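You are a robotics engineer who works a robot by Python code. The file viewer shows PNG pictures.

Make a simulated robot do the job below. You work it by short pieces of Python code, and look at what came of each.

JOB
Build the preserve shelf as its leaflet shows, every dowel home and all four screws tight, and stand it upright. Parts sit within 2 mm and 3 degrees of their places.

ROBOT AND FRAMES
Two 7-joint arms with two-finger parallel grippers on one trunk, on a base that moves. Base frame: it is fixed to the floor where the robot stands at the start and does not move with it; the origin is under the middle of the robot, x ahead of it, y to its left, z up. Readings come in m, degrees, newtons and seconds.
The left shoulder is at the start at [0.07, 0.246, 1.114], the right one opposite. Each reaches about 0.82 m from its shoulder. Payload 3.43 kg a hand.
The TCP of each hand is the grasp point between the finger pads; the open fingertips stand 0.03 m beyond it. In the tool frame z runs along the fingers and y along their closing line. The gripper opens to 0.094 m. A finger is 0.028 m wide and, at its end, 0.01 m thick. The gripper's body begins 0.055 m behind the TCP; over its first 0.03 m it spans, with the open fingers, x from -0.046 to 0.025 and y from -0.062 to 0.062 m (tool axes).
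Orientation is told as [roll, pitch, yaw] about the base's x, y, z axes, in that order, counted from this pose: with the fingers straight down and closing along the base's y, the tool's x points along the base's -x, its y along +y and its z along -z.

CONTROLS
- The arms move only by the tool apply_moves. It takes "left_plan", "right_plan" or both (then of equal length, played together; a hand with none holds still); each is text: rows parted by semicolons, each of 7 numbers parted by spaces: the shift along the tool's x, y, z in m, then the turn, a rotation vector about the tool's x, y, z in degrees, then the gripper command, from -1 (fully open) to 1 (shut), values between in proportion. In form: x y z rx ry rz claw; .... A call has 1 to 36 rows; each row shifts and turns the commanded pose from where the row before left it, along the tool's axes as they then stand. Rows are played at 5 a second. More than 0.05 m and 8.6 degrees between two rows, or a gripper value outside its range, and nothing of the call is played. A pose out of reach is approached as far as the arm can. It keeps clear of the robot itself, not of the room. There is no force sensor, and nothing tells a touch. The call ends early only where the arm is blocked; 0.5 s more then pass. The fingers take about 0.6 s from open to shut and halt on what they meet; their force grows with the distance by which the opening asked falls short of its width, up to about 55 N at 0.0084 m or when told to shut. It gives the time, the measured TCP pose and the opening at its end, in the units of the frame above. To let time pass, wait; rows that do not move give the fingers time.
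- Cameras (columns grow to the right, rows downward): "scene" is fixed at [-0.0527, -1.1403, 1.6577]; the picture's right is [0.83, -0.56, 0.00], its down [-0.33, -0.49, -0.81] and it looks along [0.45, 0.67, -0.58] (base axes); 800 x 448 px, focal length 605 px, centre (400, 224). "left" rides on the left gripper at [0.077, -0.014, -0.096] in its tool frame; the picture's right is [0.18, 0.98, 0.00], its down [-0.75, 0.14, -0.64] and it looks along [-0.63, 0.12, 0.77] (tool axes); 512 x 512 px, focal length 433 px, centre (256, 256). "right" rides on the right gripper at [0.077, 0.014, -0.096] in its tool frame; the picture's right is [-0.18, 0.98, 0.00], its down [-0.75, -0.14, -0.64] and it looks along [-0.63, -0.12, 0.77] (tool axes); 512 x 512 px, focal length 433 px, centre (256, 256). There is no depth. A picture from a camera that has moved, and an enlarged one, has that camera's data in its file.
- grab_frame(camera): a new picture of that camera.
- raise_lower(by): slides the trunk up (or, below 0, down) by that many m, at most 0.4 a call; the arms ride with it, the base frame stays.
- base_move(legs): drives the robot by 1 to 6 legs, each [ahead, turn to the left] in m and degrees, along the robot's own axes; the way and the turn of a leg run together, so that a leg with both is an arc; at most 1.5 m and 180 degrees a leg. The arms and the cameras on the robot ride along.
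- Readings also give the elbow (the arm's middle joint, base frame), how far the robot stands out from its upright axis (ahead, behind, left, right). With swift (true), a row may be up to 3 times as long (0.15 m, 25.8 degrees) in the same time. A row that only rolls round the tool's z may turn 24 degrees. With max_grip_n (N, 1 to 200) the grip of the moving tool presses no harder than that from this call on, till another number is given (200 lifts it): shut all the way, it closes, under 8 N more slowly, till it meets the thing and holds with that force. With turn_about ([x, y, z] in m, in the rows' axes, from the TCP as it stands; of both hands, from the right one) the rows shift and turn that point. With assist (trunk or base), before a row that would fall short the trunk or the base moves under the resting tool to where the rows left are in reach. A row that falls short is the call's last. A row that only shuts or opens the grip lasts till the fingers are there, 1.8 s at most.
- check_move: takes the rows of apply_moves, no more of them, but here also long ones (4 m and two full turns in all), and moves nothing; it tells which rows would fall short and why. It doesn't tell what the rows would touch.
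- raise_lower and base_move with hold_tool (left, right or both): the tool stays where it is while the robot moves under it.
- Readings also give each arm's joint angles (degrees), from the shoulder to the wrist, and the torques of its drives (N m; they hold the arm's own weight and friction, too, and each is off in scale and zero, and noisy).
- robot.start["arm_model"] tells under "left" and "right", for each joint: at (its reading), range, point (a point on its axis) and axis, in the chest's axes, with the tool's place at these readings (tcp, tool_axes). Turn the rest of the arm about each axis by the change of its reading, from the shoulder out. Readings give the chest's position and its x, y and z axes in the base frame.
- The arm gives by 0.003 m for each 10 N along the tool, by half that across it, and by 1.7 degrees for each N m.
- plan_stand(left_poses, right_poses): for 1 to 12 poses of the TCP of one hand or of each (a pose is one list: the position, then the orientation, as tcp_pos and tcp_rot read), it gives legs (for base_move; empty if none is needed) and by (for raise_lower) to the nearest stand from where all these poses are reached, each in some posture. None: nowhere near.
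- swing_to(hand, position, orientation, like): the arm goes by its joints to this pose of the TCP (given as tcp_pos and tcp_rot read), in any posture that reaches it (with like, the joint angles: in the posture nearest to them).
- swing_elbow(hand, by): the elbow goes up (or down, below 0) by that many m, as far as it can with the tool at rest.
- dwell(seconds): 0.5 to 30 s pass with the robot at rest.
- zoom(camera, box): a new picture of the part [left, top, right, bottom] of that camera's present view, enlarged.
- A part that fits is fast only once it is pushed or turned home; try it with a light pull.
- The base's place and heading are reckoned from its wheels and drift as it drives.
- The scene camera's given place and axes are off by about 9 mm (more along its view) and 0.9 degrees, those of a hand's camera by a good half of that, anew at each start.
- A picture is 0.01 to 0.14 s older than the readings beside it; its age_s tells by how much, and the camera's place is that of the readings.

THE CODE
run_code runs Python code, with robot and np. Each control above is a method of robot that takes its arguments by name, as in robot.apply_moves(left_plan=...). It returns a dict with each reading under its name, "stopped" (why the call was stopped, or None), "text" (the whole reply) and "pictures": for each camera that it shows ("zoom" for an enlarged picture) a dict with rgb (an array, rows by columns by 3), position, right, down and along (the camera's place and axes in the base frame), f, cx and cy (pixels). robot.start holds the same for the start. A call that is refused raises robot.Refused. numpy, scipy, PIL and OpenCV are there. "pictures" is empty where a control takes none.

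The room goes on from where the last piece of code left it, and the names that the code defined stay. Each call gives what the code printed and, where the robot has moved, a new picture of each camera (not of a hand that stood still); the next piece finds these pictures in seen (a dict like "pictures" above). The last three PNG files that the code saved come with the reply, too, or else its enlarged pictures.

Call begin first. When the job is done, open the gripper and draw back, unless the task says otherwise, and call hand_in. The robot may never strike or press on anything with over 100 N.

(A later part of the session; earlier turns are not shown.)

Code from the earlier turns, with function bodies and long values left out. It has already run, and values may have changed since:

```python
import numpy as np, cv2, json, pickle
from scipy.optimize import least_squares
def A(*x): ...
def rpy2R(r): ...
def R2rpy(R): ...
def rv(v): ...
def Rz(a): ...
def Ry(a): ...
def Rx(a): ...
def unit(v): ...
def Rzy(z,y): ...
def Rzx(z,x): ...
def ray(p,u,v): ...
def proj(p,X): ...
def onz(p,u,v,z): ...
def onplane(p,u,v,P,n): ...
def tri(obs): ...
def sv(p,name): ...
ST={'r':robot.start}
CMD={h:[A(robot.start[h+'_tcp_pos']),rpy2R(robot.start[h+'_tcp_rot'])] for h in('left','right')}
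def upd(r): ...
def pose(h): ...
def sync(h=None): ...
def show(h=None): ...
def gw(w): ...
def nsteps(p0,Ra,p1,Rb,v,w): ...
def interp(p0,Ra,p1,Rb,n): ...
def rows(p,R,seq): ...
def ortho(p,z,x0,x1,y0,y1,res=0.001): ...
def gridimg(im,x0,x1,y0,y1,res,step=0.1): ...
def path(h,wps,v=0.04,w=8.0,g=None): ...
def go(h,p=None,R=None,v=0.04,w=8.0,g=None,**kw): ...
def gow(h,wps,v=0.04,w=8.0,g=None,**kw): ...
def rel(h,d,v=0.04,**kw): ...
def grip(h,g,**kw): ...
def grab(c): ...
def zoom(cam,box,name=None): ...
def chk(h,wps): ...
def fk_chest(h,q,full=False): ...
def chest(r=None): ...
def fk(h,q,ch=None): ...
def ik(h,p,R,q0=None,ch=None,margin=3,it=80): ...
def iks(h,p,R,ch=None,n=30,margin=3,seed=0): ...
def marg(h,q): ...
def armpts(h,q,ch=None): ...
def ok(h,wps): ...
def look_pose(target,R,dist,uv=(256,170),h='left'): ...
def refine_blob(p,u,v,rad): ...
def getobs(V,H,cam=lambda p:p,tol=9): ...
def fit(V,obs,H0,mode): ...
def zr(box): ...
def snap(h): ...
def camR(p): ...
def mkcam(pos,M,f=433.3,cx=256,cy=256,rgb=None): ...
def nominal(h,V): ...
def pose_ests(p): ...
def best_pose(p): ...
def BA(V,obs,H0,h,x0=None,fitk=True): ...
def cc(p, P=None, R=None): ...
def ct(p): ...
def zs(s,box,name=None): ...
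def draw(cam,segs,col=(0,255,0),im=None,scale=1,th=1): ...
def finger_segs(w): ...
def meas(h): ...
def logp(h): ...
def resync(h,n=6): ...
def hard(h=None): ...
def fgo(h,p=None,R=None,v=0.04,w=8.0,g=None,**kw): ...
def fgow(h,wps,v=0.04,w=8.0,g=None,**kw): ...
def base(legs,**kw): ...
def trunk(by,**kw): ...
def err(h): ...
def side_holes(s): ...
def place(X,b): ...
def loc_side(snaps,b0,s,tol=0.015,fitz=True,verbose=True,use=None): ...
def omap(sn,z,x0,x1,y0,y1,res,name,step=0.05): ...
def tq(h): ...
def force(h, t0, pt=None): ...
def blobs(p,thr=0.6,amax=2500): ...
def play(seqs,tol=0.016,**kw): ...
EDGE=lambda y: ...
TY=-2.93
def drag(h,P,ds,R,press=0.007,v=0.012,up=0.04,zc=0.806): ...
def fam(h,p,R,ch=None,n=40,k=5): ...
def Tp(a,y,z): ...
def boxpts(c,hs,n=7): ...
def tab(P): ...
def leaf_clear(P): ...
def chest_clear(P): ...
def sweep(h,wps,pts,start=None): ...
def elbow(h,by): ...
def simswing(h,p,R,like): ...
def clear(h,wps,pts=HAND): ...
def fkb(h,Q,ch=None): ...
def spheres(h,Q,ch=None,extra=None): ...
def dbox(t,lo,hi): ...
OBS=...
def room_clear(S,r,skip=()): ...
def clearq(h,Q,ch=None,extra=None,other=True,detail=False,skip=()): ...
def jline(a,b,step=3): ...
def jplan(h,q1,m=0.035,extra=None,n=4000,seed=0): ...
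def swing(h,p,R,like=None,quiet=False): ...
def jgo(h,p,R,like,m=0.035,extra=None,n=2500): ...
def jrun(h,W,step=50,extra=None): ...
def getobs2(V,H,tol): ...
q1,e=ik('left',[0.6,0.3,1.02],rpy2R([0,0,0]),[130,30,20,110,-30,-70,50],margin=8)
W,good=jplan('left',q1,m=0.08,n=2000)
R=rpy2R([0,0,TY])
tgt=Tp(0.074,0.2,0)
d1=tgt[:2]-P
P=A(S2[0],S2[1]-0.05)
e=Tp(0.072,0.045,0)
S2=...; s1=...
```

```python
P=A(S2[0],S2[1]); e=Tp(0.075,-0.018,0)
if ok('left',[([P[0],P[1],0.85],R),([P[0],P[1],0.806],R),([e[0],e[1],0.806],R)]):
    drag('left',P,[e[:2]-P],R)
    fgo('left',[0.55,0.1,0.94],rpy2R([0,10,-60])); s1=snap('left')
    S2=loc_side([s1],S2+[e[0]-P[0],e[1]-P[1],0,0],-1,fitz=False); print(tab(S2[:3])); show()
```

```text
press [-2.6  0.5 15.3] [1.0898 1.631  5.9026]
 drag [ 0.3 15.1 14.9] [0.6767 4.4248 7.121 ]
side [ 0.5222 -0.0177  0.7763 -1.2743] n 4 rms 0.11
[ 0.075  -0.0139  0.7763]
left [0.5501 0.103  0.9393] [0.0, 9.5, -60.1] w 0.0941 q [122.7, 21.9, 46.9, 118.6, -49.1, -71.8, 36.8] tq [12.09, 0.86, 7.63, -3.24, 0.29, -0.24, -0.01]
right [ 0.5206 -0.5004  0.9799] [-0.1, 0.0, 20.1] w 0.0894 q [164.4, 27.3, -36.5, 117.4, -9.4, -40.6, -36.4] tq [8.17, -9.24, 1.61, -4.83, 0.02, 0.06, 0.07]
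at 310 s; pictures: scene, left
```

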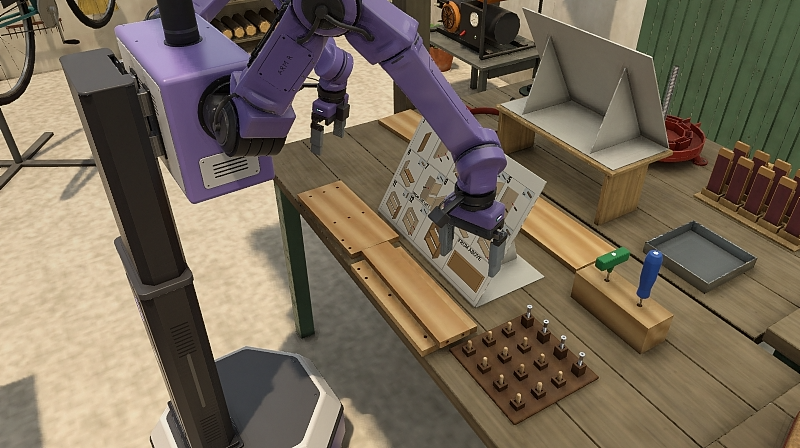

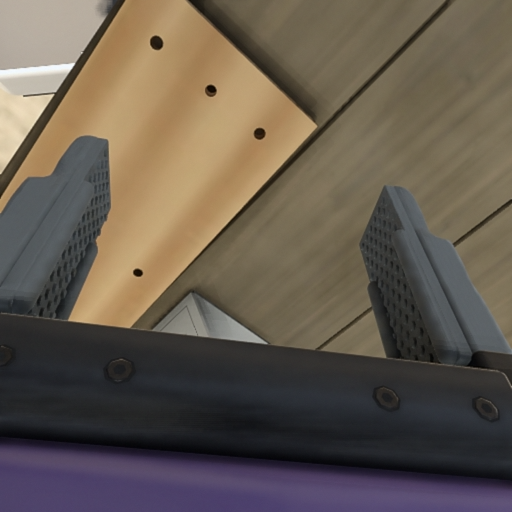

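```python
def chat(x,y,hd,z): return A(x,y,z),Rz(hd)
for xb in (0.34,0.38,0.41):
  for zc in (1.2,1.255):
    ch=chat(xb,0,0,zc); out=[]
    for h,P,yaw in [('right',[0.915,-0.3,0.80],90),('right',[0.92,-0.15,0.80],90),('right',[0.92,0.0,0.80],90),('left',[0.93,0.23,0.80],0),('left',[0.92,0.02,0.80],-90)]:
        q,e=ik(h,P,rpy2R([0,0,yaw]),[130,0,0,90,0,-50,0],ch)
        d=clearq(h,q,ch,other=False,detail=True); out.append((round(e,3),round(q[3]),d['leaflet'],d['chest']))
    print(xb,zc,out)
```

```text
0.34 1.2 [(np.float64(0.0), 69, 0.013, 0.151), (np.float64(0.0), 65, 0.013, 0.114), (np.float64(0.0), 42, 0.002, 0.072), (np.float64(0.0), 64, 0.186, 0.111), (np.float64(0.0), 47, 0.034, 0.079)]
0.34 1.255 [(np.float64(0.0), 59, 0.013, 0.147), (np.float64(0.0), 54, 0.013, 0.11), (np.float64(0.0), 19, -0.01, 0.062), (np.float64(0.0), 54, 0.186, 0.111), (np.float64(0.0), 31, 0.031, 0.072)]
0.38 1.2 [(np.float64(0.0), 81, 0.021, 0.153), (np.float64(0.0), 78, 0.022, 0.114), (np.float64(0.0), 60, 0.013, 0.074), (np.float64(0.0), 78, 0.186, 0.11), (np.float64(0.0), 63, 0.034, 0.079)]
0.38 1.255 [(np.float64(0.0), 73, 0.023, 0.151), (np.float64(0.0), 69, 0.023, 0.112), (np.float64(0.0), 49, 0.012, 0.07), (np.float64(0.0), 69, 0.186, 0.111), (np.float64(0.0), 53, 0.033, 0.076)]
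0.41 1.2 [(np.float64(0.0), 89, 0.027, 0.153), (np.float64(0.0), 86, 0.029, 0.111), (np.float64(0.0), 70, 0.02, 0.071), (np.float64(0.0), 86, 0.186, 0.109), (np.float64(0.0), 73, 0.034, 0.077)]
0.41 1.255 [(np.float64(0.0), 82, 0.03, 0.152), (np.float64(0.0), 78, 0.031, 0.11), (np.float64(0.0), 60, 0.02, 0.069), (np.float64(0.0), 78, 0.186, 0.11), (np.float64(0.0), 64, 0.033, 0.075)]
at 310 s; pictures: none, as the robot has not moved
```

```python
fgo('left',[0.56,0.25,0.98],rpy2R([0,0,-10])); fgo('right',[0.54,-0.45,1.1],rpy2R([0,0,20]))
trunk(0.03)
r=base([[0.225,0]]); show(); print(r['stands out'])
```

```text
chest [0.1743, 0.0013, 1.2237]
base [0.3998, 0.0012, 0.2]
left [0.7845 0.2541 1.0097] [0.0, -0.5, -10.2] w 0.0941 q [148.1, 52.0, 21.5, 130.5, -55.3, -67.9, 61.8] tq [9.07, -4.23, 7.49, -2.75, 0.06, 0.08, 0.02]
right [ 0.7646 -0.4492  1.1315] [-0.1, -0.1, 20.1] w 0.0894 q [168.8, 1.5, -36.5, 118.2, 23.3, -60.9, -44.1] tq [8.6, -4.58, -0.73, -6.41, 0.02, 0.11, 0.02]
[0.44, 0.272, 0.547, 0.513]
at 317 s; pictures: scene, right, left
```

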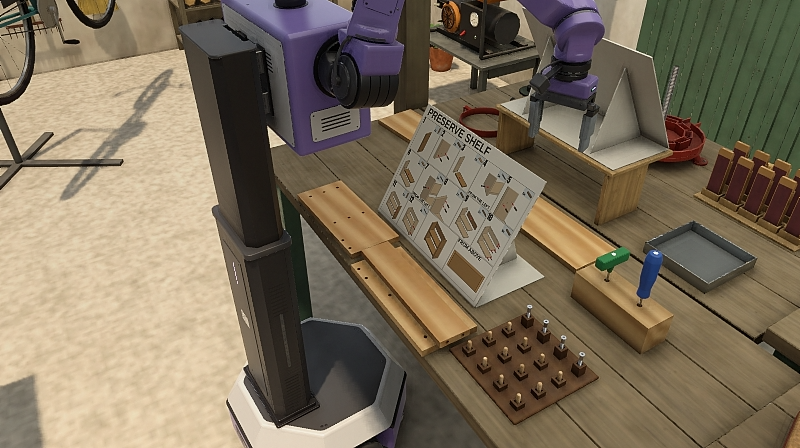

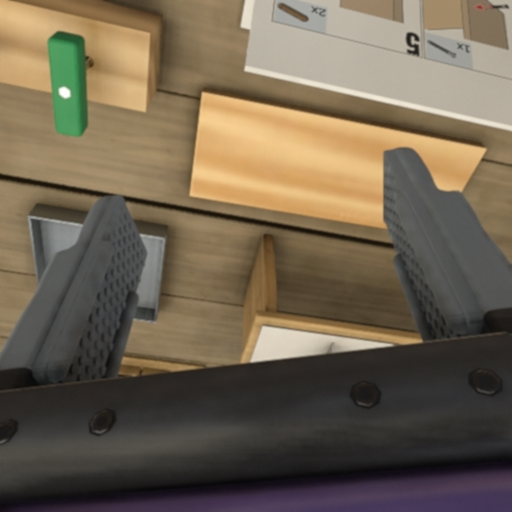

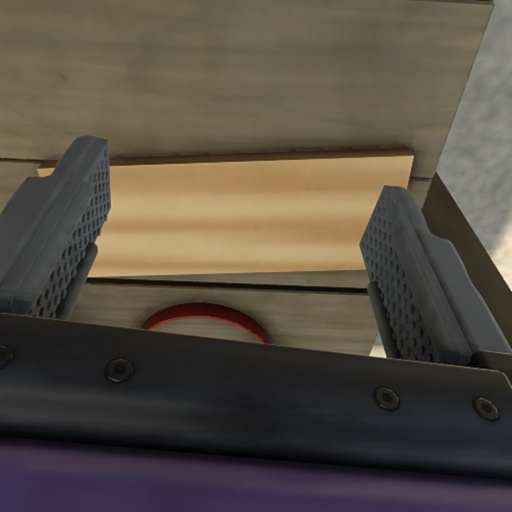

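```python
libC=r'''
from scipy.ndimage import map_coordinates, gaussian_filter
def selfmask(sn,w=None):
    c=ct(sn); w=sn.get('w',0.094) if w is None else w; m=np.zeros(sn['rgb'].shape[:2],np.uint8)
    B=[boxpts([0,s*(w/2+0.005),0.02],[0.0155,0.0065,0.011],2) for s in(1,-1)]+[boxpts([0,s*(w/2+0.008),-0.02],[0.018,0.0115,0.036],2) for s in(1,-1)]+[boxpts([-0.01,0,-0.07],[0.0365,0.064,0.016],2)]
    for b in B:
        b=b[(b-c['position'])@c['along']>0.01]; cv2.fillConvexPoly(m,cv2.convexHull(proj(c,b).round().astype(np.int32)),1)
    return m
def snap(h):
    p=dict(grab(h)); p['tp'],p['tR']=pose(h); p['cp'],p['cR']=CMD[h][0].copy(),CMD[h][1].copy(); p['h']=h
    p['q']=A(ST['r'][h+'_joint angles']); p['ch']=chest(); p['w']=ST['r'][h+'_width']; return p
def edge_pts(cam,a,b,rng,sign=0,n=20,mask=None,inside=None,chan=0,thr=2.0,t0=0.05,t1=0.95):
    g=gaussian_filter(cam['rgb'][...,chan].astype(float),0.7); out=[]; H,W=g.shape
    for t in np.linspace(t0,t1,n):
        X=a+(b-a)*t
        if (X-cam['position'])@cam['along']<0.02: continue
        u=proj(cam,X); d=unit(proj(cam,X+(b-a)*1e-3)-u); nn=A(-d[1],d[0])
        if inside is not None and (proj(cam,X+unit(inside-X)*0.003)-u)@nn<0: nn=-nn
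        s=np.arange(-rng-1,rng+1.01,0.25); P=u+s[:,None]*nn
        if P.min()<4 or P[:,0].max()>W-4 or P[:,1].max()>H-4: continue
        if mask is not None and mask[P[:,1].astype(int),P[:,0].astype(int)].any(): continue
        pr=np.mean([map_coordinates(g,[(P+d*k)[:,1]-.5,(P+d*k)[:,0]-.5],order=1) for k in(-2,-1,0,1,2)],0)
        gr=(pr[8:]-pr[:-8])/2; ss=s[4:-4]; gr=np.abs(gr) if sign==0 else gr*sign; k=gr.argmax()
        if gr[k]<thr or k<2 or k>len(gr)-3: continue
        lo=k
        while lo>0 and gr[lo-1]>0.5*gr[k]: lo-=1
        hi=k
        while hi<len(gr)-1 and gr[hi+1]>0.5*gr[k]: hi+=1
        w=gr[lo:hi+1]-0.5*gr[k]; out.append((t,u+nn*(w@ss[lo:hi+1])/w.sum(),nn))
    return out
def rect(w,l): 
    c=A([[-w/2,-l/2,0],[w/2,-l/2,0],[w/2,l/2,0],[-w/2,l/2,0]]); return [(c[i],c[(i+1)%4]) for i in range(4)]
def loc_flat(snaps,b0,w=0.13,l=0.328,rngs=(20,8,3),name=None):
    b=A(b0); E=rect(w,l)
    for rng in rngs:
        obs=[]
        for sn in snaps:
            cam=cc(sn); mk=selfmask(sn)
            for k,(p,q) in enumerate(E):
                for t,uv,nn in edge_pts(cam,place(p,b),place(q,b),rng,1,20,mk,b[:3],thr=6): obs.append((cam,p+(q-p)*t,uv,nn,k))
        f=lambda x:np.r_[[(proj(c,place(X,[x[0],x[1],b[2],x[2]]))-uv)@nn for c,X,uv,nn,k in obs],(x-b[[0,1,3]])*[10,10,0.01]]
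        r=least_squares(f,b[[0,1,3]],loss='soft_l1',f_scale=0.5,x_scale=[1e-3,1e-3,0.3]); b[[0,1,3]]=r.x
    print('flat',b,'n',np.bincount([o[4] for o in obs],minlength=4),'med',np.median(np.abs(r.fun)).round(2))
    if name: sv(draw(cc(snaps[-1]),[place(A(e),b) for e in E]),name)
    return b
'''
open('libC.py','w').write(libC); exec(libC)
sl=snap('left'); sr=snap('right')
SA=loc_flat([sl],[0.946,0.229,0.7763,2.3],name='a.png')
c=cc(sr); print([onz(c,u,v,0.7763) for u,v in[(202,92),(486,147),(190,195)]])
SB=loc_flat([sr],[0.925,-0.325,0.7763,-2],name='b.png')
print('leaflet top',tab(onz(c,246,72,1.025)),tab(onz(c,511,130,1.025)),'base corner',tab(onz(c,240,28,0.762)),'riser foot',tab(onz(c,268,236,0.76)),'riser top',tab(onz(c,258,313,0.93)))
```

```text
flat [0.9461 0.2316 0.7763 2.4505] n [ 0 17  3 16] med 0.16
[array([ 0.8466, -0.4911,  0.7763]), array([ 0.8561, -0.1651,  0.7763]), array([ 0.9752, -0.4949,  0.7763])]
flat [ 0.9169 -0.3295  0.7763 -1.9182] n [20 15  3 20] med 0.18
leaflet top [ 0.3173 -0.4416  1.025 ] [ 0.3164 -0.304   1.025 ] base corner [ 0.3581 -0.4425  0.762 ] riser foot [ 0.6058 -0.3549  0.76  ] riser top [ 0.5793 -0.3765  0.93  ]
at 317 s; pictures: a.png, b.png
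```

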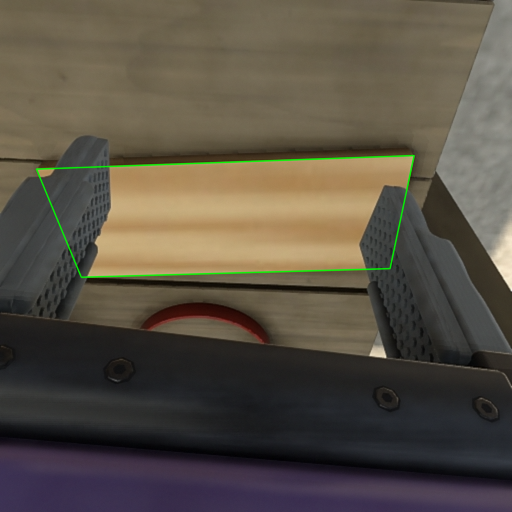

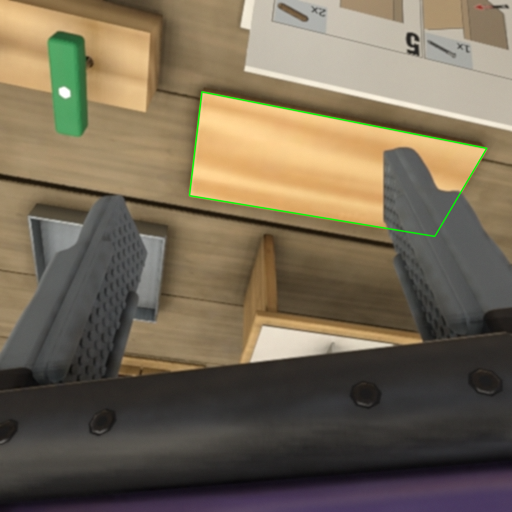

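```python
P=A(SA[0],SA[1]-0.012); R=rpy2R([0,0,0])
fgo('left',[P[0]-0.02,P[1],0.88],R); resync('left',2)
print(clearq('left',A(ST['r']['left_joint angles']),detail=True))
drag('left',P,[[-0.2,0.0]],R,v=0.015)
fgo('left',[0.76,0.28,0.98],rpy2R([0,22,-10])); sl=snap('left')
SA=loc_flat([sl],SA+[-0.195,0,0,-2],rngs=(30,12,3),name='a.png')
```

```text
resync left [ 1.2415 -0.9576 -0.4783] [-0.0307  0.1751 -0.1992]
{'leaflet': 0.175, 'table': 0.067, 'tray': 0.714, 'tools': 0.687, 'post': 0.089, 'riser': 0.077, 'bench': 1.117, 'chest': 0.163, 'col': 0.214, 'other': 0.469}
press [-1.6  1.2 13.4] [0.8012 0.2372 7.2817]
 drag [21.  -4.7 22.3] [ 5.9265 -1.5589  7.3452]
flat [0.7538 0.2284 0.7763 2.094 ] n [ 0 12 14 17] med 0.11
at 328 s; pictures: scene, right, left, a.png
```

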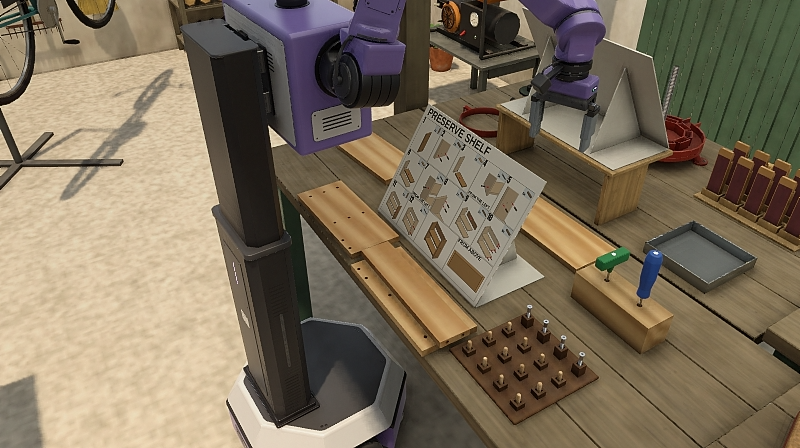

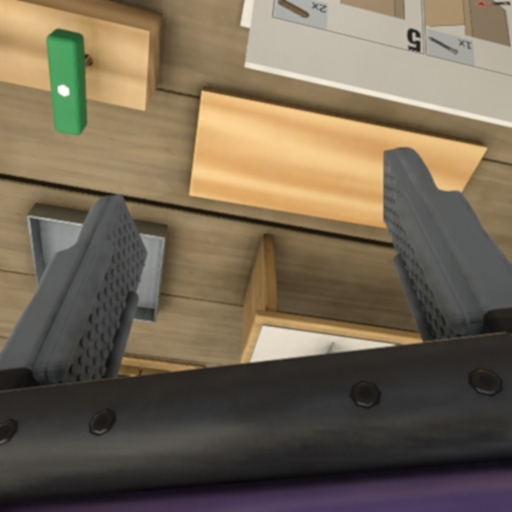

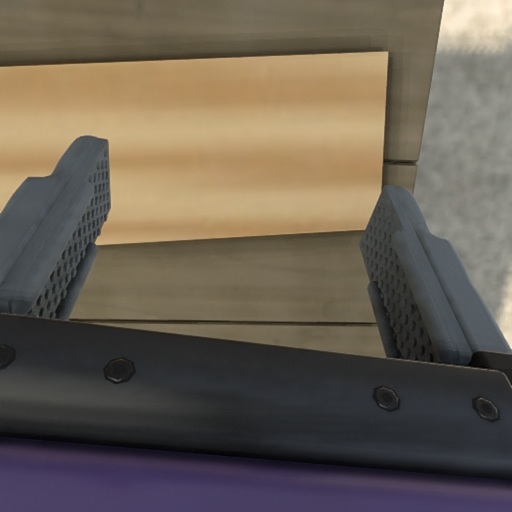

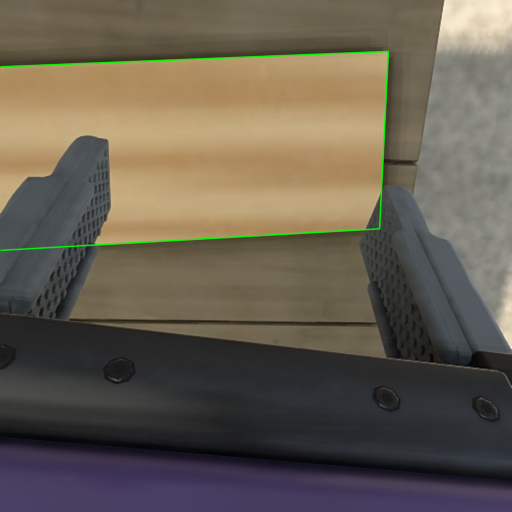

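```python
def drag2(h,P,R,wps,press=0.007,v=0.012,up=0.04,zc=0.806):
    P=A(P[0],P[1],zc)
    t=chk(h,[(P+[0,0,up],R),(P,R)]+[([w[0],w[1],zc],Rz(w[2])@R) for w in wps])
    if not t.startswith('every'): raise RuntimeError(t)
    fgow(h,[(P+[0,0,up],R)]); fgo(h,P+[0,0,0.006],R,v=0.015); t0=tq(h)
    go(h,P-[0,0,press],R,v=0.004); print('press',force(h,t0)[0],err(h)[0])
    for w in wps:
        go(h,[w[0],w[1],zc-press],Rz(w[2])@R,v=v); print(' drag',err(h)[0],ST['r'][h+'_joint angles'])
    go(h,meas(h)[0]+[0,0,0.002],None,v=0.005); go(h,CMD[h][0]+[0,0,up],None,v=0.03)
drag2('left',SA[:2],rpy2R([0,0,2]),[[0.68,0.32,-3],[0.535,0.317,-5.3]])
fgo('left',[0.62,0.42,0.95],rpy2R([0,30,-10])); sl=snap('left')
SA=loc_flat([sl],[0.54,0.315,0.7763,-2.5],rngs=(30,12,3),name='a.png'); print(tab(SA[:3]))
```

```text
Traceback (most recent call last):
  File "code68", line 11, in <module>
    drag2('left',SA[:2],rpy2R([0,0,2]),[[0.68,0.32,-3],[0.535,0.317,-5.3]])
    ~~~~~^^^^^^^^^^^^^^^^^^^^^^^^^^^^^^^^^^^^^^^^^^^^^^^^^^^^^^^^^^^^^^^^^^
  File "code68", line 5, in drag2
    if not t.startswith('every'): raise RuntimeError(t)
                                  ^^^^^^^^^^^^^^^^^^^^^
RuntimeError: left hand would fall short: row 4 (row 4: joint 4 at its end (1 is at the shoulder); short by 0.013 m and 0.0 degrees; no clear posture reaches the last pose from here; it does with the base -0.1 m ahead and 0.0 to the left; it does with the tool turned by [-15.0, 1.0, 0.0] degrees about the base axes; with assist the robot looks for a place from which the rows are in reach)
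at 328 s; pictures: scene
```

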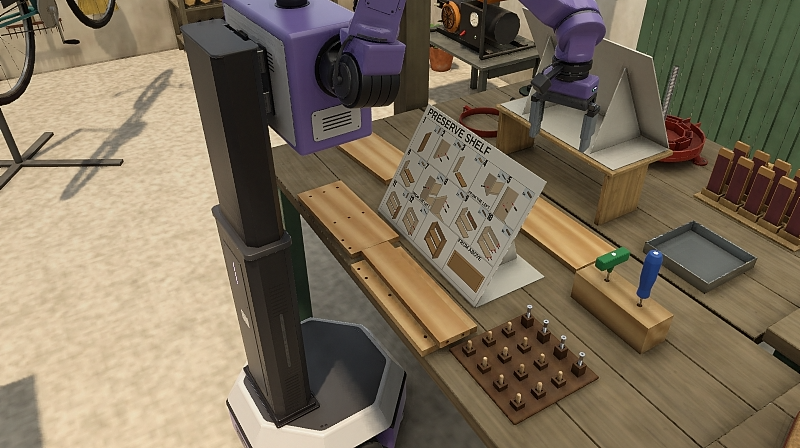

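```python
drag2('left',SA[:2],rpy2R([0,0,2]),[[0.70,0.315,-3],[0.645,0.317,-5.3]])
fgo('left',[0.70,0.36,0.95],rpy2R([0,28,-10])); sl=snap('left')
SA=loc_flat([sl],[0.65,0.315,0.7763,-2.5],rngs=(30,12,3),name='a.png'); print(tab(SA[:3]))
```

```text
press [ 0.9  0.6 14.7] [1.2127 0.1083 6.7407]
 drag [ 2.4004 -3.2724  7.3741] [119.1, 37.3, 0.8, 127.1, -119.5, -25.4, 100.3]
 drag [ 4.2755 -2.1016  6.8493] [120.1, 48.6, -3.0, 134.5, -131.3, -35.2, 104.7]
flat [ 0.6545  0.31    0.7763 -2.2302] n [ 0 11  6 14] med 0.09
[0.1904 0.3202 0.7763]
at 340 s; pictures: scene, left, a.png
```

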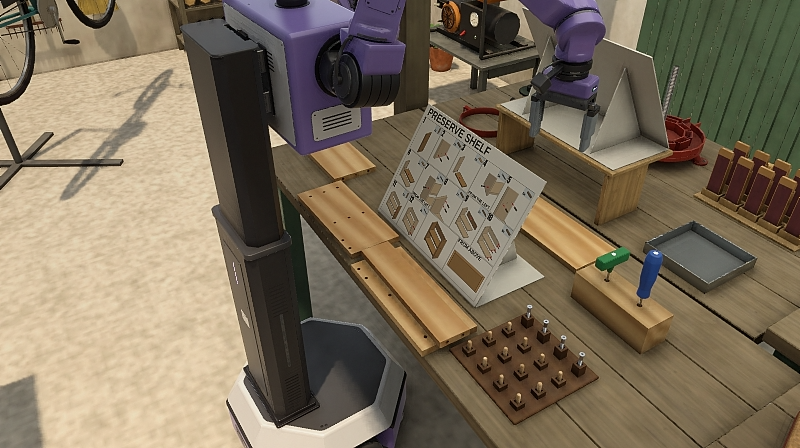

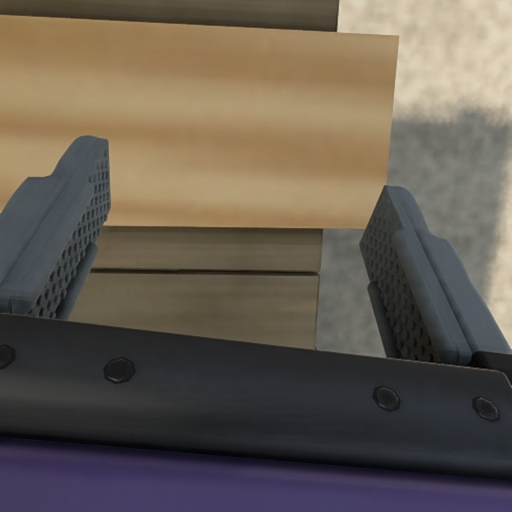

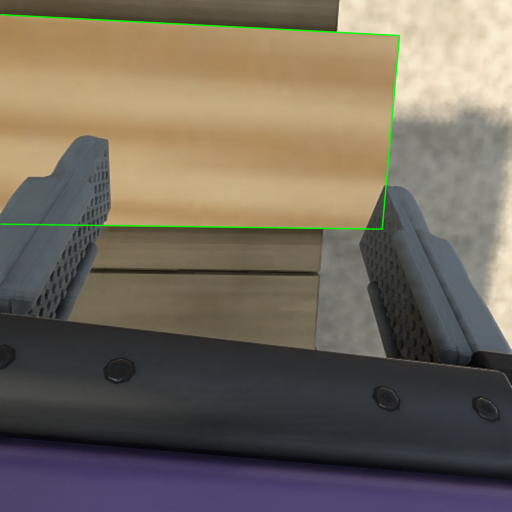

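```python
def room_clear(S,r,skip=()):
    t=tab(S); a,b,z=t[...,0],t[...,1],t[...,2]; n=unit([-0.262,0,0.16]); n2=unit([0.265,0,0.04])
    c=np.stack([(a-0.156)*n[0]+(z-0.76)*n[2],z-1.028,b+0.008,-0.448-b,(a-0.36)*n2[0]+(z-0.76)*n2[2]],0)
    dl=np.maximum(c.max(0),np.where((z>1.0)&(a>0.25),np.hypot(a-0.318,z-1.026)*(c[1]>0),-1))
    D={'leaflet':dl}
    for k,(lo,hi) in OBS.items(): D[k]=dbox(t,lo,hi)
    return {k:(v-r).min(-1) for k,v in D.items() if k not in skip}
OBS['riser']=([0.58,-0.39,0.7],[0.9,0.2,1.25])
def simpath(h,wps,extra=None,skip=()):
    q=A(ST['r'][h+'_joint angles']); Q=[]
    for p,R,g in path(h,wps,0.02,6): q,e=ik(h,p,R,q); Q.append(q)
    return clearq(h,np.array(Q),extra=extra,detail=True,skip=skip)
def now(h,**k): return clearq(h,A(ST['r'][h+'_joint angles']),detail=True,**k)
Rb=rpy2R([0,0,88]); P=A(SB[0]+0.008,SB[1]+0.02,0.85)
wp=[([0.86,-0.36,1.13],Rb),([P[0],P[1],1.1],Rb),(P,Rb)]
print(simpath('right',wp)); print(chk('right',wp+[([0.94,-0.02,0.81],Rb)]))
fgow('right',wp[:2],g=gw(0.06)); print(now('right'))
fgo('right',[P[0],P[1],0.95],Rb,v=0.025); print(now('right'))
fgo('right',P,Rb,v=0.025); print(now('right')); resync('right',3); show('right')
```

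```text
{'leaflet': 0.071, 'table': 0.037, 'tray': 0.266, 'tools': 0.111, 'post': 0.626, 'riser': 0.011, 'bench': 0.475, 'chest': 0.11, 'col': 0.139, 'other': 0.473}
every row is in reach
{'leaflet': 0.118, 'table': 0.285, 'tray': 0.373, 'tools': 0.246, 'post': 0.631, 'riser': 0.009, 'bench': 0.575, 'chest': 0.106, 'col': 0.142, 'other': 0.467}
{'leaflet': 0.09, 'table': 0.136, 'tray': 0.293, 'tools': 0.143, 'post': 0.618, 'riser': 0.007, 'bench': 0.541, 'chest': 0.114, 'col': 0.158, 'other': 0.473}
{'leaflet': 0.075, 'table': 0.035, 'tray': 0.268, 'tools': 0.112, 'post': 0.613, 'riser': 0.008, 'bench': 0.537, 'chest': 0.12, 'col': 0.173, 'other': 0.478}
resync right [ 1.4563 -0.2514 -1.0661] [-0.0583  0.421  -0.0073]
right [ 0.9267 -0.3103  0.8492] [0.4, 0.1, 88.1] w 0.0599 q [114.4, 3.5, -7.2, 85.8, 19.1, -34.3, -94.5] tq [16.85, -0.5, -0.74, -4.73, -0.06, 0.02, 0.02]
at 346 s; pictures: scene, right
```

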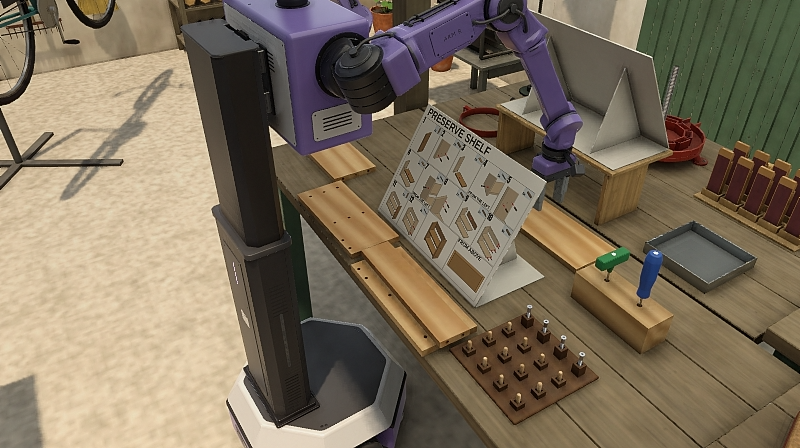

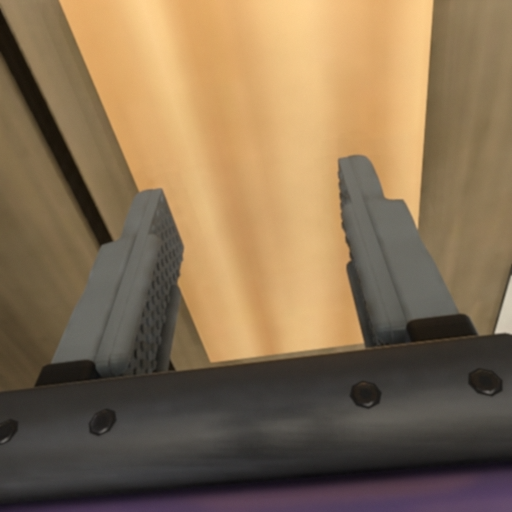

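```python
P=A(SB[0],SB[1]+0.0)
print(simpath('right',[([P[0],P[1],0.81],Rb),([0.917,-0.07,0.81],Rb)]))
drag2('right',P,Rb,[[0.912,-0.2,-0.5],[0.917,-0.07,-1]],v=0.015); print(now('right'))
fgo('right',[0.91,-0.17,0.92],Rb); sr=snap('right'); print(now('right'))
SB=loc_flat([sr],[0.917,-0.075,0.7763,-2.5],rngs=(30,12,3),name='a.png'); print(tab(SB[:3]))
```

```text
{'leaflet': 0.047, 'table': -0.003, 'tray': 0.235, 'tools': 0.09, 'post': 0.4, 'riser': 0.012, 'bench': 0.517, 'chest': 0.067, 'col': 0.131, 'other': 0.329}
press [-3.  -0.7 15.9] [1.6179 1.5055 6.6529]
 drag [ 1.9734 -2.7477  6.1255] [108.8, -10.3, -3.4, 84.8, 22.7, -28.6, -86.1]
 drag [ 1.3543 -1.0813  6.8335] [104.7, -17.2, 9.0, 74.0, 0.3, -35.4, -51.7]
{'leaflet': 0.054, 'table': 0.036, 'tray': 0.414, 'tools': 0.346, 'post': 0.4, 'riser': 0.03, 'bench': 0.742, 'chest': 0.077, 'col': 0.135, 'other': 0.33}
{'leaflet': 0.061, 'table': 0.109, 'tray': 0.368, 'tools': 0.257, 'post': 0.499, 'riser': 0.034, 'bench': 0.678, 'chest': 0.104, 'col': 0.15, 'other': 0.411}
flat [ 0.9189 -0.0696  0.7763 -3.2507] n [ 0 13  0  5] med 0.28
[ 0.4738 -0.0454  0.7763]
at 357 s; pictures: scene, right, a.png
```

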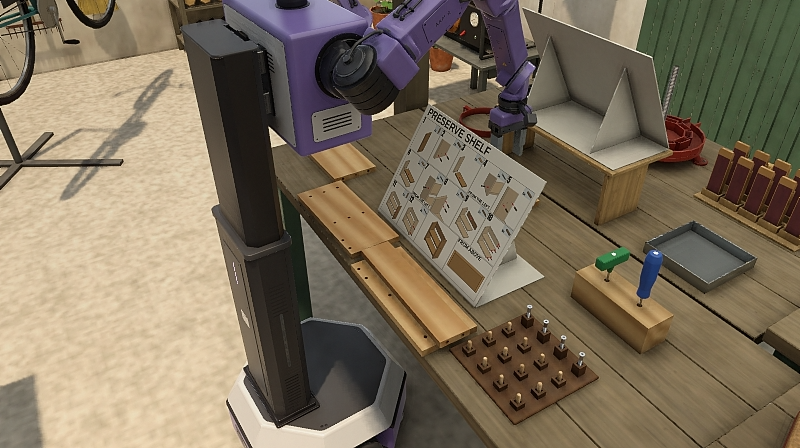

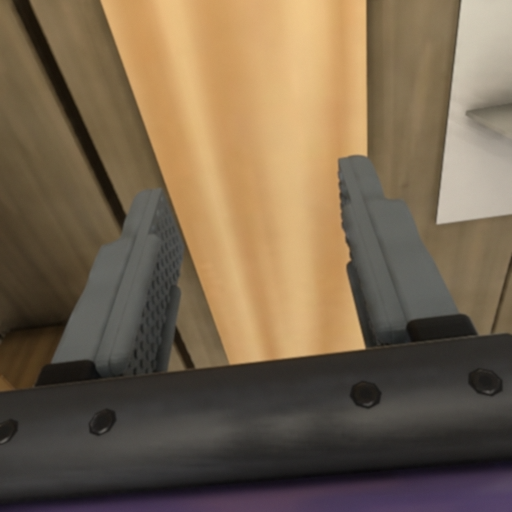

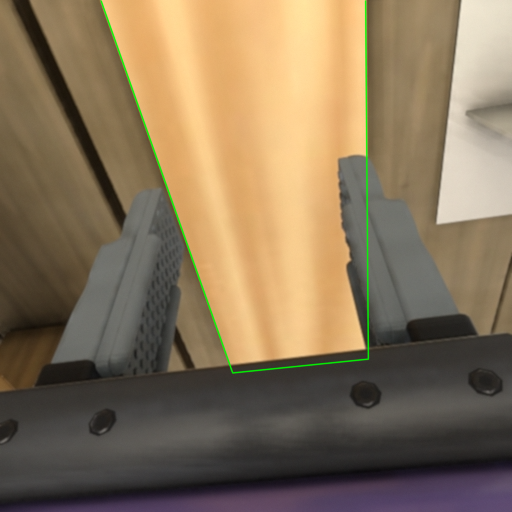

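```python
Rb2=rpy2R([0,0,87])
drag2('right',[0.913,-0.18],Rb2,[[0.917,-0.06,0]],v=0.015)
wp=[([0.91,-0.25,0.95],Rb2),([0.91,-0.3,1.12],Rb2),([0.8,-0.42,1.14],rpy2R([0,0,30]))]
print(simpath('right',wp)); fgow('right',wp,v=0.03)
fgo('left',[0.86,0.16,0.98],rpy2R([0,15,-30])); sl=snap('left'); print(now('left'))
SB=loc_flat([sl],[0.922,0.045,0.7763,-3],rngs=(30,12,3),name='a.png'); print(tab(SB[:3]))
```

```text
press [ 0.4 -1.  14.6] [1.1345 1.0847 6.9301]
 drag [ 1.7504 -2.3287  7.1285] [104.8, -14.9, 13.3, 73.9, -8.1, -37.1, -44.9]
{'leaflet': 0.055, 'table': 0.044, 'tray': 0.322, 'tools': 0.162, 'post': 0.409, 'riser': 0.026, 'bench': 0.502, 'chest': 0.083, 'col': 0.139, 'other': 0.337}
{'leaflet': 0.104, 'table': 0.168, 'tray': 0.656, 'tools': 0.622, 'post': 0.167, 'riser': 0.076, 'bench': 1.047, 'chest': 0.13, 'col': 0.173, 'other': 0.435}
flat [ 0.9242  0.0386  0.7763 -3.578 ] n [ 0  7 20  9] med 0.07
[0.4736 0.0629 0.7763]
at 371 s; pictures: scene, right, left, a.png
```

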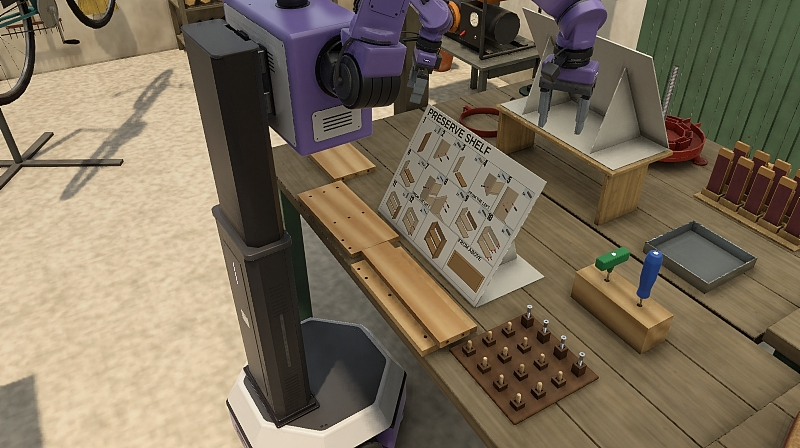

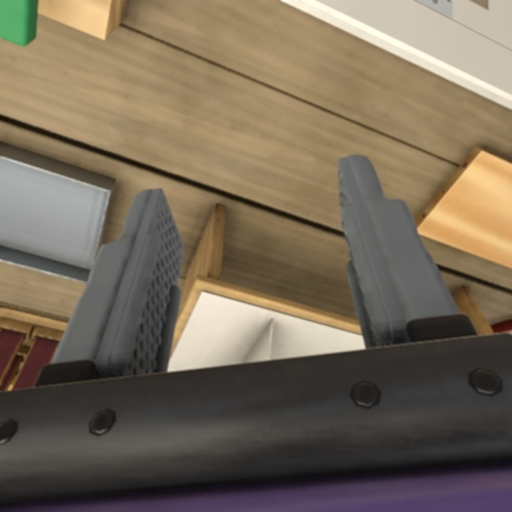

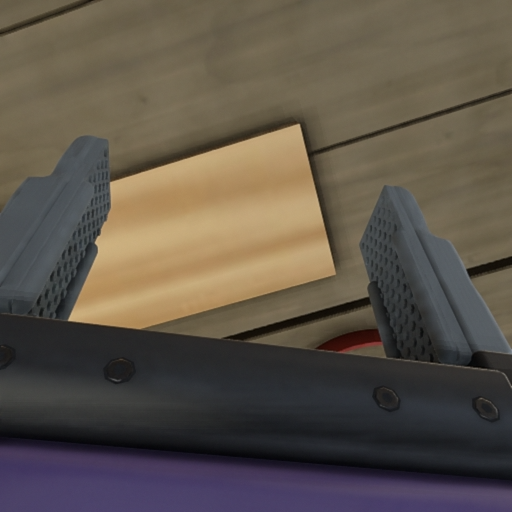

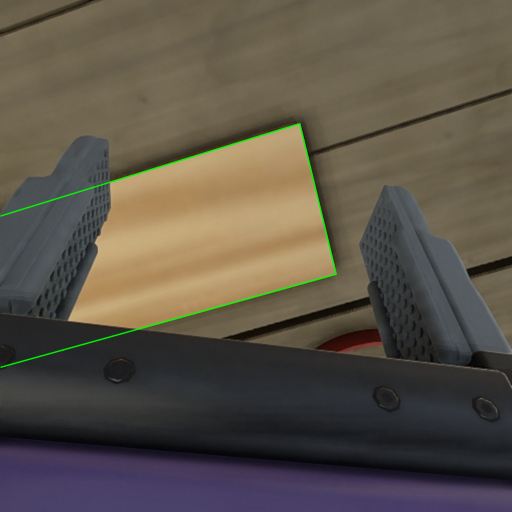

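```python
R=rpy2R([0,0,-3.5])
drag2('left',[SB[0]+0.003,SB[1]+0.06],R,[[0.925,0.26,0]],v=0.015); print(now('left'))
fgo('left',[0.84,0.22,0.98],rpy2R([0,15,-10])); sl=snap('left')
SB=loc_flat([sl],[0.922,0.195,0.7763,-3.5],rngs=(30,12,3)); 
drag2('left',SB[:2],R,[[0.87,0.23,0],[0.80,0.315,0.5]],v=0.015)
fgo('left',[0.78,0.33,1.0],rpy2R([0,25,-10])); sl=snap('left')
SB=loc_flat([sl],[0.805,0.31,0.7763,-3],rngs=(30,12,3),name='a.png'); print(tab(SB[:3]))
```

```text
press [-2.1  0.9 13.9] [1.9055 1.831  7.1099]
 drag [ 2.6948 -0.9486  6.789 ] [104.9, 17.5, 17.2, 81.2, -34.0, -36.5, 32.5]
{'leaflet': 0.216, 'table': 0.034, 'tray': 0.749, 'tools': 0.728, 'post': 0.049, 'riser': 0.074, 'bench': 1.158, 'chest': 0.147, 'col': 0.198, 'other': 0.455}
flat [ 0.9225  0.1891  0.7763 -3.2628] n [ 0 12  1 14] med 0.02
press [-1.8  0.9 13.2] [1.4258 1.3622 7.2404]
 drag [ 4.947  -2.9336  6.9867] [111.0, 11.2, 12.2, 95.6, -39.7, -24.8, 40.5]
 drag [ 4.1192 -3.7049  7.9633] [117.1, 17.2, -0.6, 109.9, -48.0, -10.5, 34.1]
flat [ 0.8092  0.3038  0.7763 -2.8842] n [ 0 15  5 18] med 0.24
[0.3452 0.3219 0.7763]
at 393 s; pictures: scene, left, a.png
```

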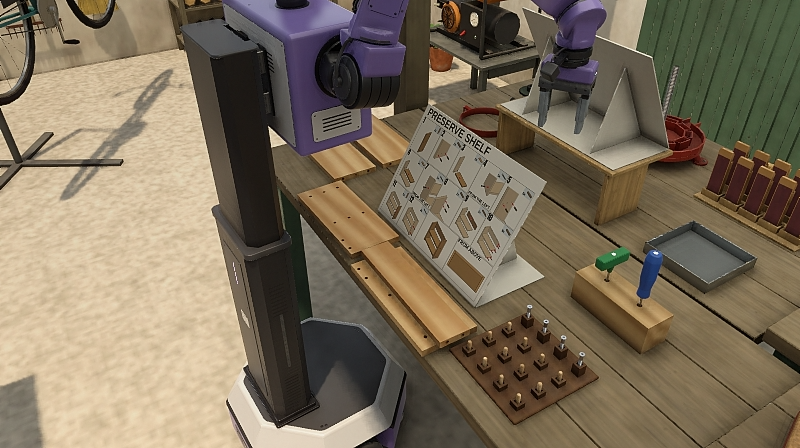

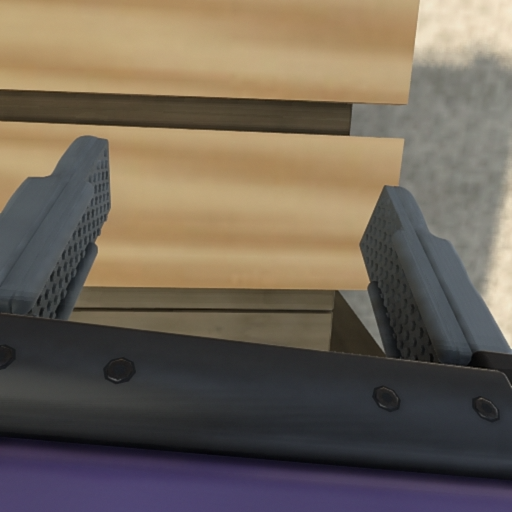

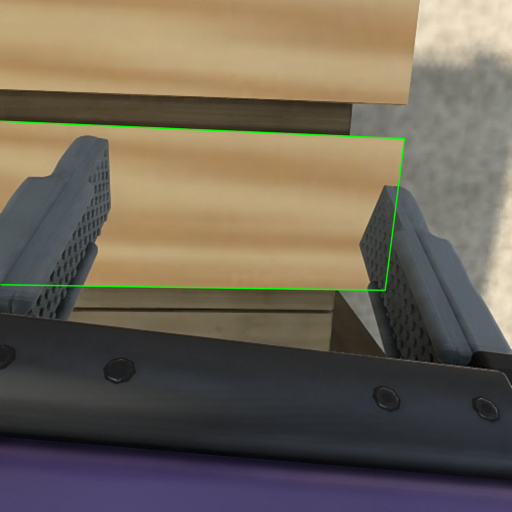

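```python
fgo('left',[0.76,0.33,1.0],rpy2R([0,0,-5]))
TV=[]
for T,rp,dist in [([0.81,-0.59,0.89],[0,25,-10],0.22),([0.81,-0.59,0.88],[0,-10,-20],0.26),([0.6,-0.6,0.79],[0,25,-30],0.24),([0.6,-0.6,0.79],[0,0,-80],0.24)]:
    R=rpy2R(rp); P=look_pose(T,R,dist,h='right'); wp=[([ (CMD['right'][0][0]+P[0])/2,-0.62,1.07],R),(P,R)]
    cl=simpath('right',wp); print(P,cl)
    if min(cl.values())>0.01 and ok('right',wp):
        fgow('right',wp,g=-1); TV.append(snap('right')); TV.append(zs(TV[-1],[156,70,356,270]))
sv(np.concatenate([t['rgb'] for t in TV[1::2][:3]],1),'a.png')
```

```text
[ 0.828  -0.5872  0.9892] {'leaflet': 0.061, 'table': 0.178, 'tray': 0.187, 'tools': -0.004, 'post': 0.696, 'riser': 0.136, 'bench': 0.286, 'chest': 0.121, 'col': 0.151, 'other': 0.473}
[ 0.75   -0.558   1.0025] {'leaflet': 0.017, 'table': 0.19, 'tray': 0.157, 'tools': 0.018, 'post': 0.698, 'riser': 0.15, 'bench': 0.284, 'chest': 0.118, 'col': 0.149, 'other': 0.471}
[ 0.6179 -0.6014  0.9091] {'leaflet': 0.03, 'table': 0.098, 'tray': 0.056, 'tools': 0.022, 'post': 0.736, 'riser': 0.235, 'bench': 0.262, 'chest': 0.155, 'col': 0.188, 'other': 0.507}
[ 0.6014 -0.5635  0.9048] {'leaflet': 0.066, 'table': 0.092, 'tray': 0.05, 'tools': 0.061, 'post': 0.735, 'riser': 0.296, 'bench': 0.265, 'chest': 0.15, 'col': 0.183, 'other': 0.503}
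at 402 s; pictures: scene, right, left, a.png
```

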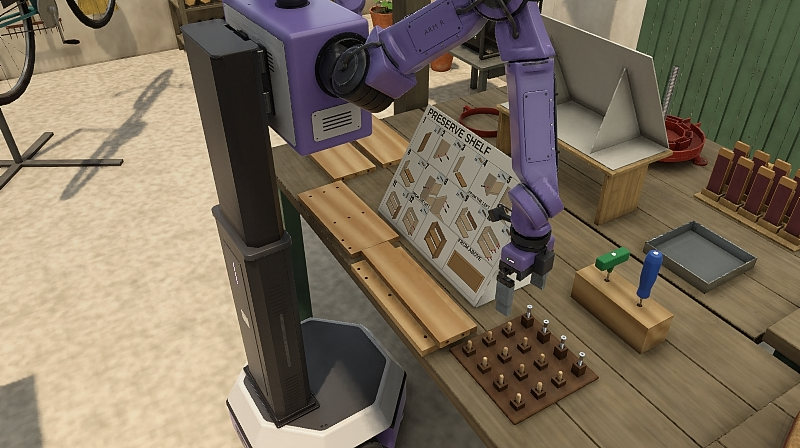

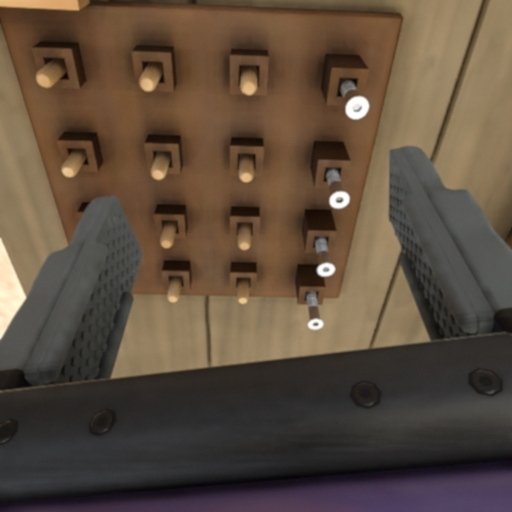

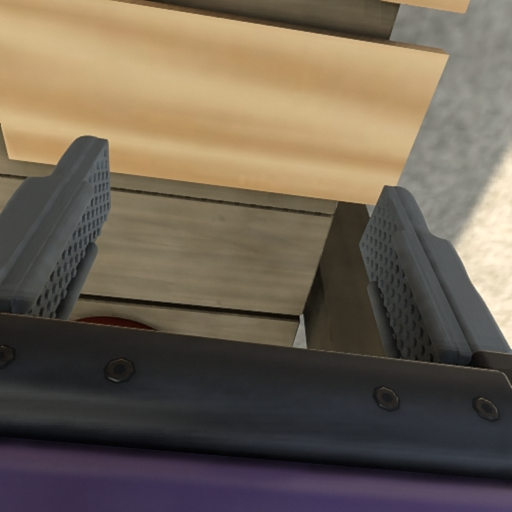

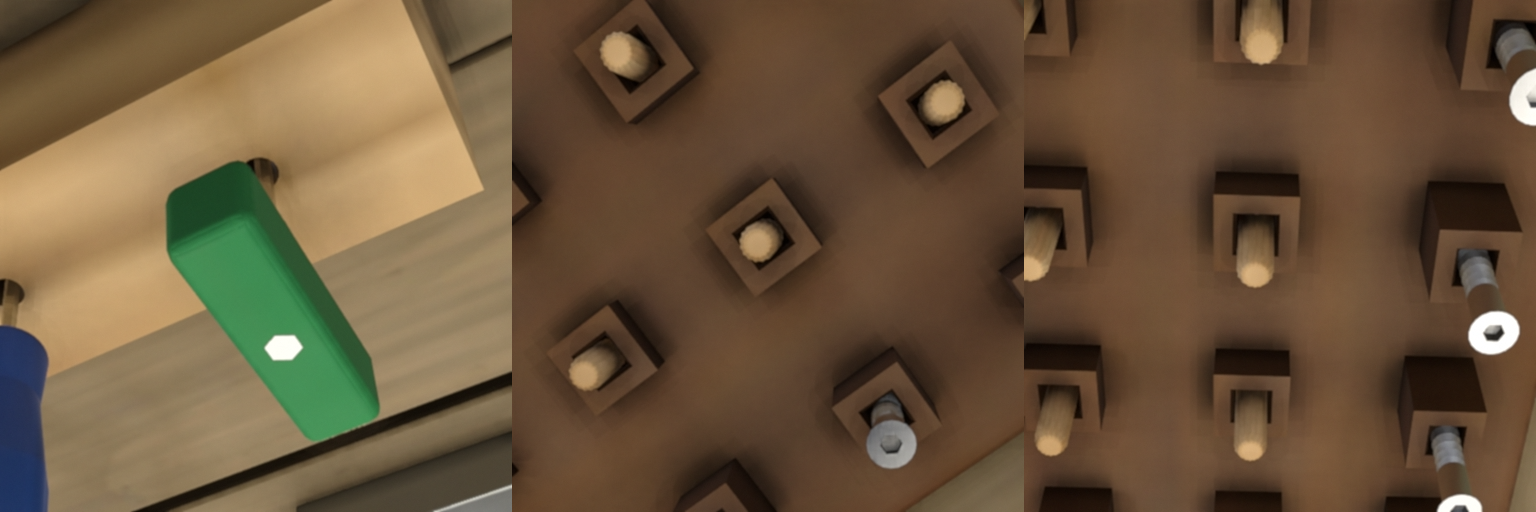

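```python
c1,c2=cc(TV[3]),cc(TV[5])
Dw=tri([(c1,760-512,241),(c2,1255-1024,273)]); print('dowel',Dw)
print('dowel2',tri([(c1,587-512,375),(c2,1251-1024,447)]),tri([(c1,944-512,100),(c2,1263-1024,46)]))
print('screw',tri([(c1,891.5-512,444),(c2,1494-1024,332)]))
print('holder corners',tri([(c1,822-512,245),(c2,1298-1024,198)]),tri([(c1,775-512,179),(c2,1214-1024,195)]))
print('key top', onz(cc(TV[1]),283,347,0.905))
d=np.linalg.norm(Dw[0]-c1['position']); print('dowel d',44/c1['f']*d,'head',50/c1['f']*(d-0.02))
sv(TV[2],'a.png'); sv(TV[0],'b.png')
```

```text
dowel (array([ 0.5951, -0.5933,  0.7951]), [1.0, 1.0])
dowel2 (array([ 0.5929, -0.6426,  0.7929]), [0.4, 0.4]) (array([ 0.5977, -0.5459,  0.7935]), [2.3, 2.5])
screw (array([ 0.6436, -0.5966,  0.8147]), [1.3, 1.4])
holder corners (array([ 0.6048, -0.5846,  0.7776]), [0.8, 0.9]) (array([ 0.5865, -0.5836,  0.7775]), [0.2, 0.2])
key top [ 0.8138 -0.584   0.905 ]
dowel d 0.009613102073400034 head 0.010022591491131569
at 402 s; pictures: a.png, b.png
```

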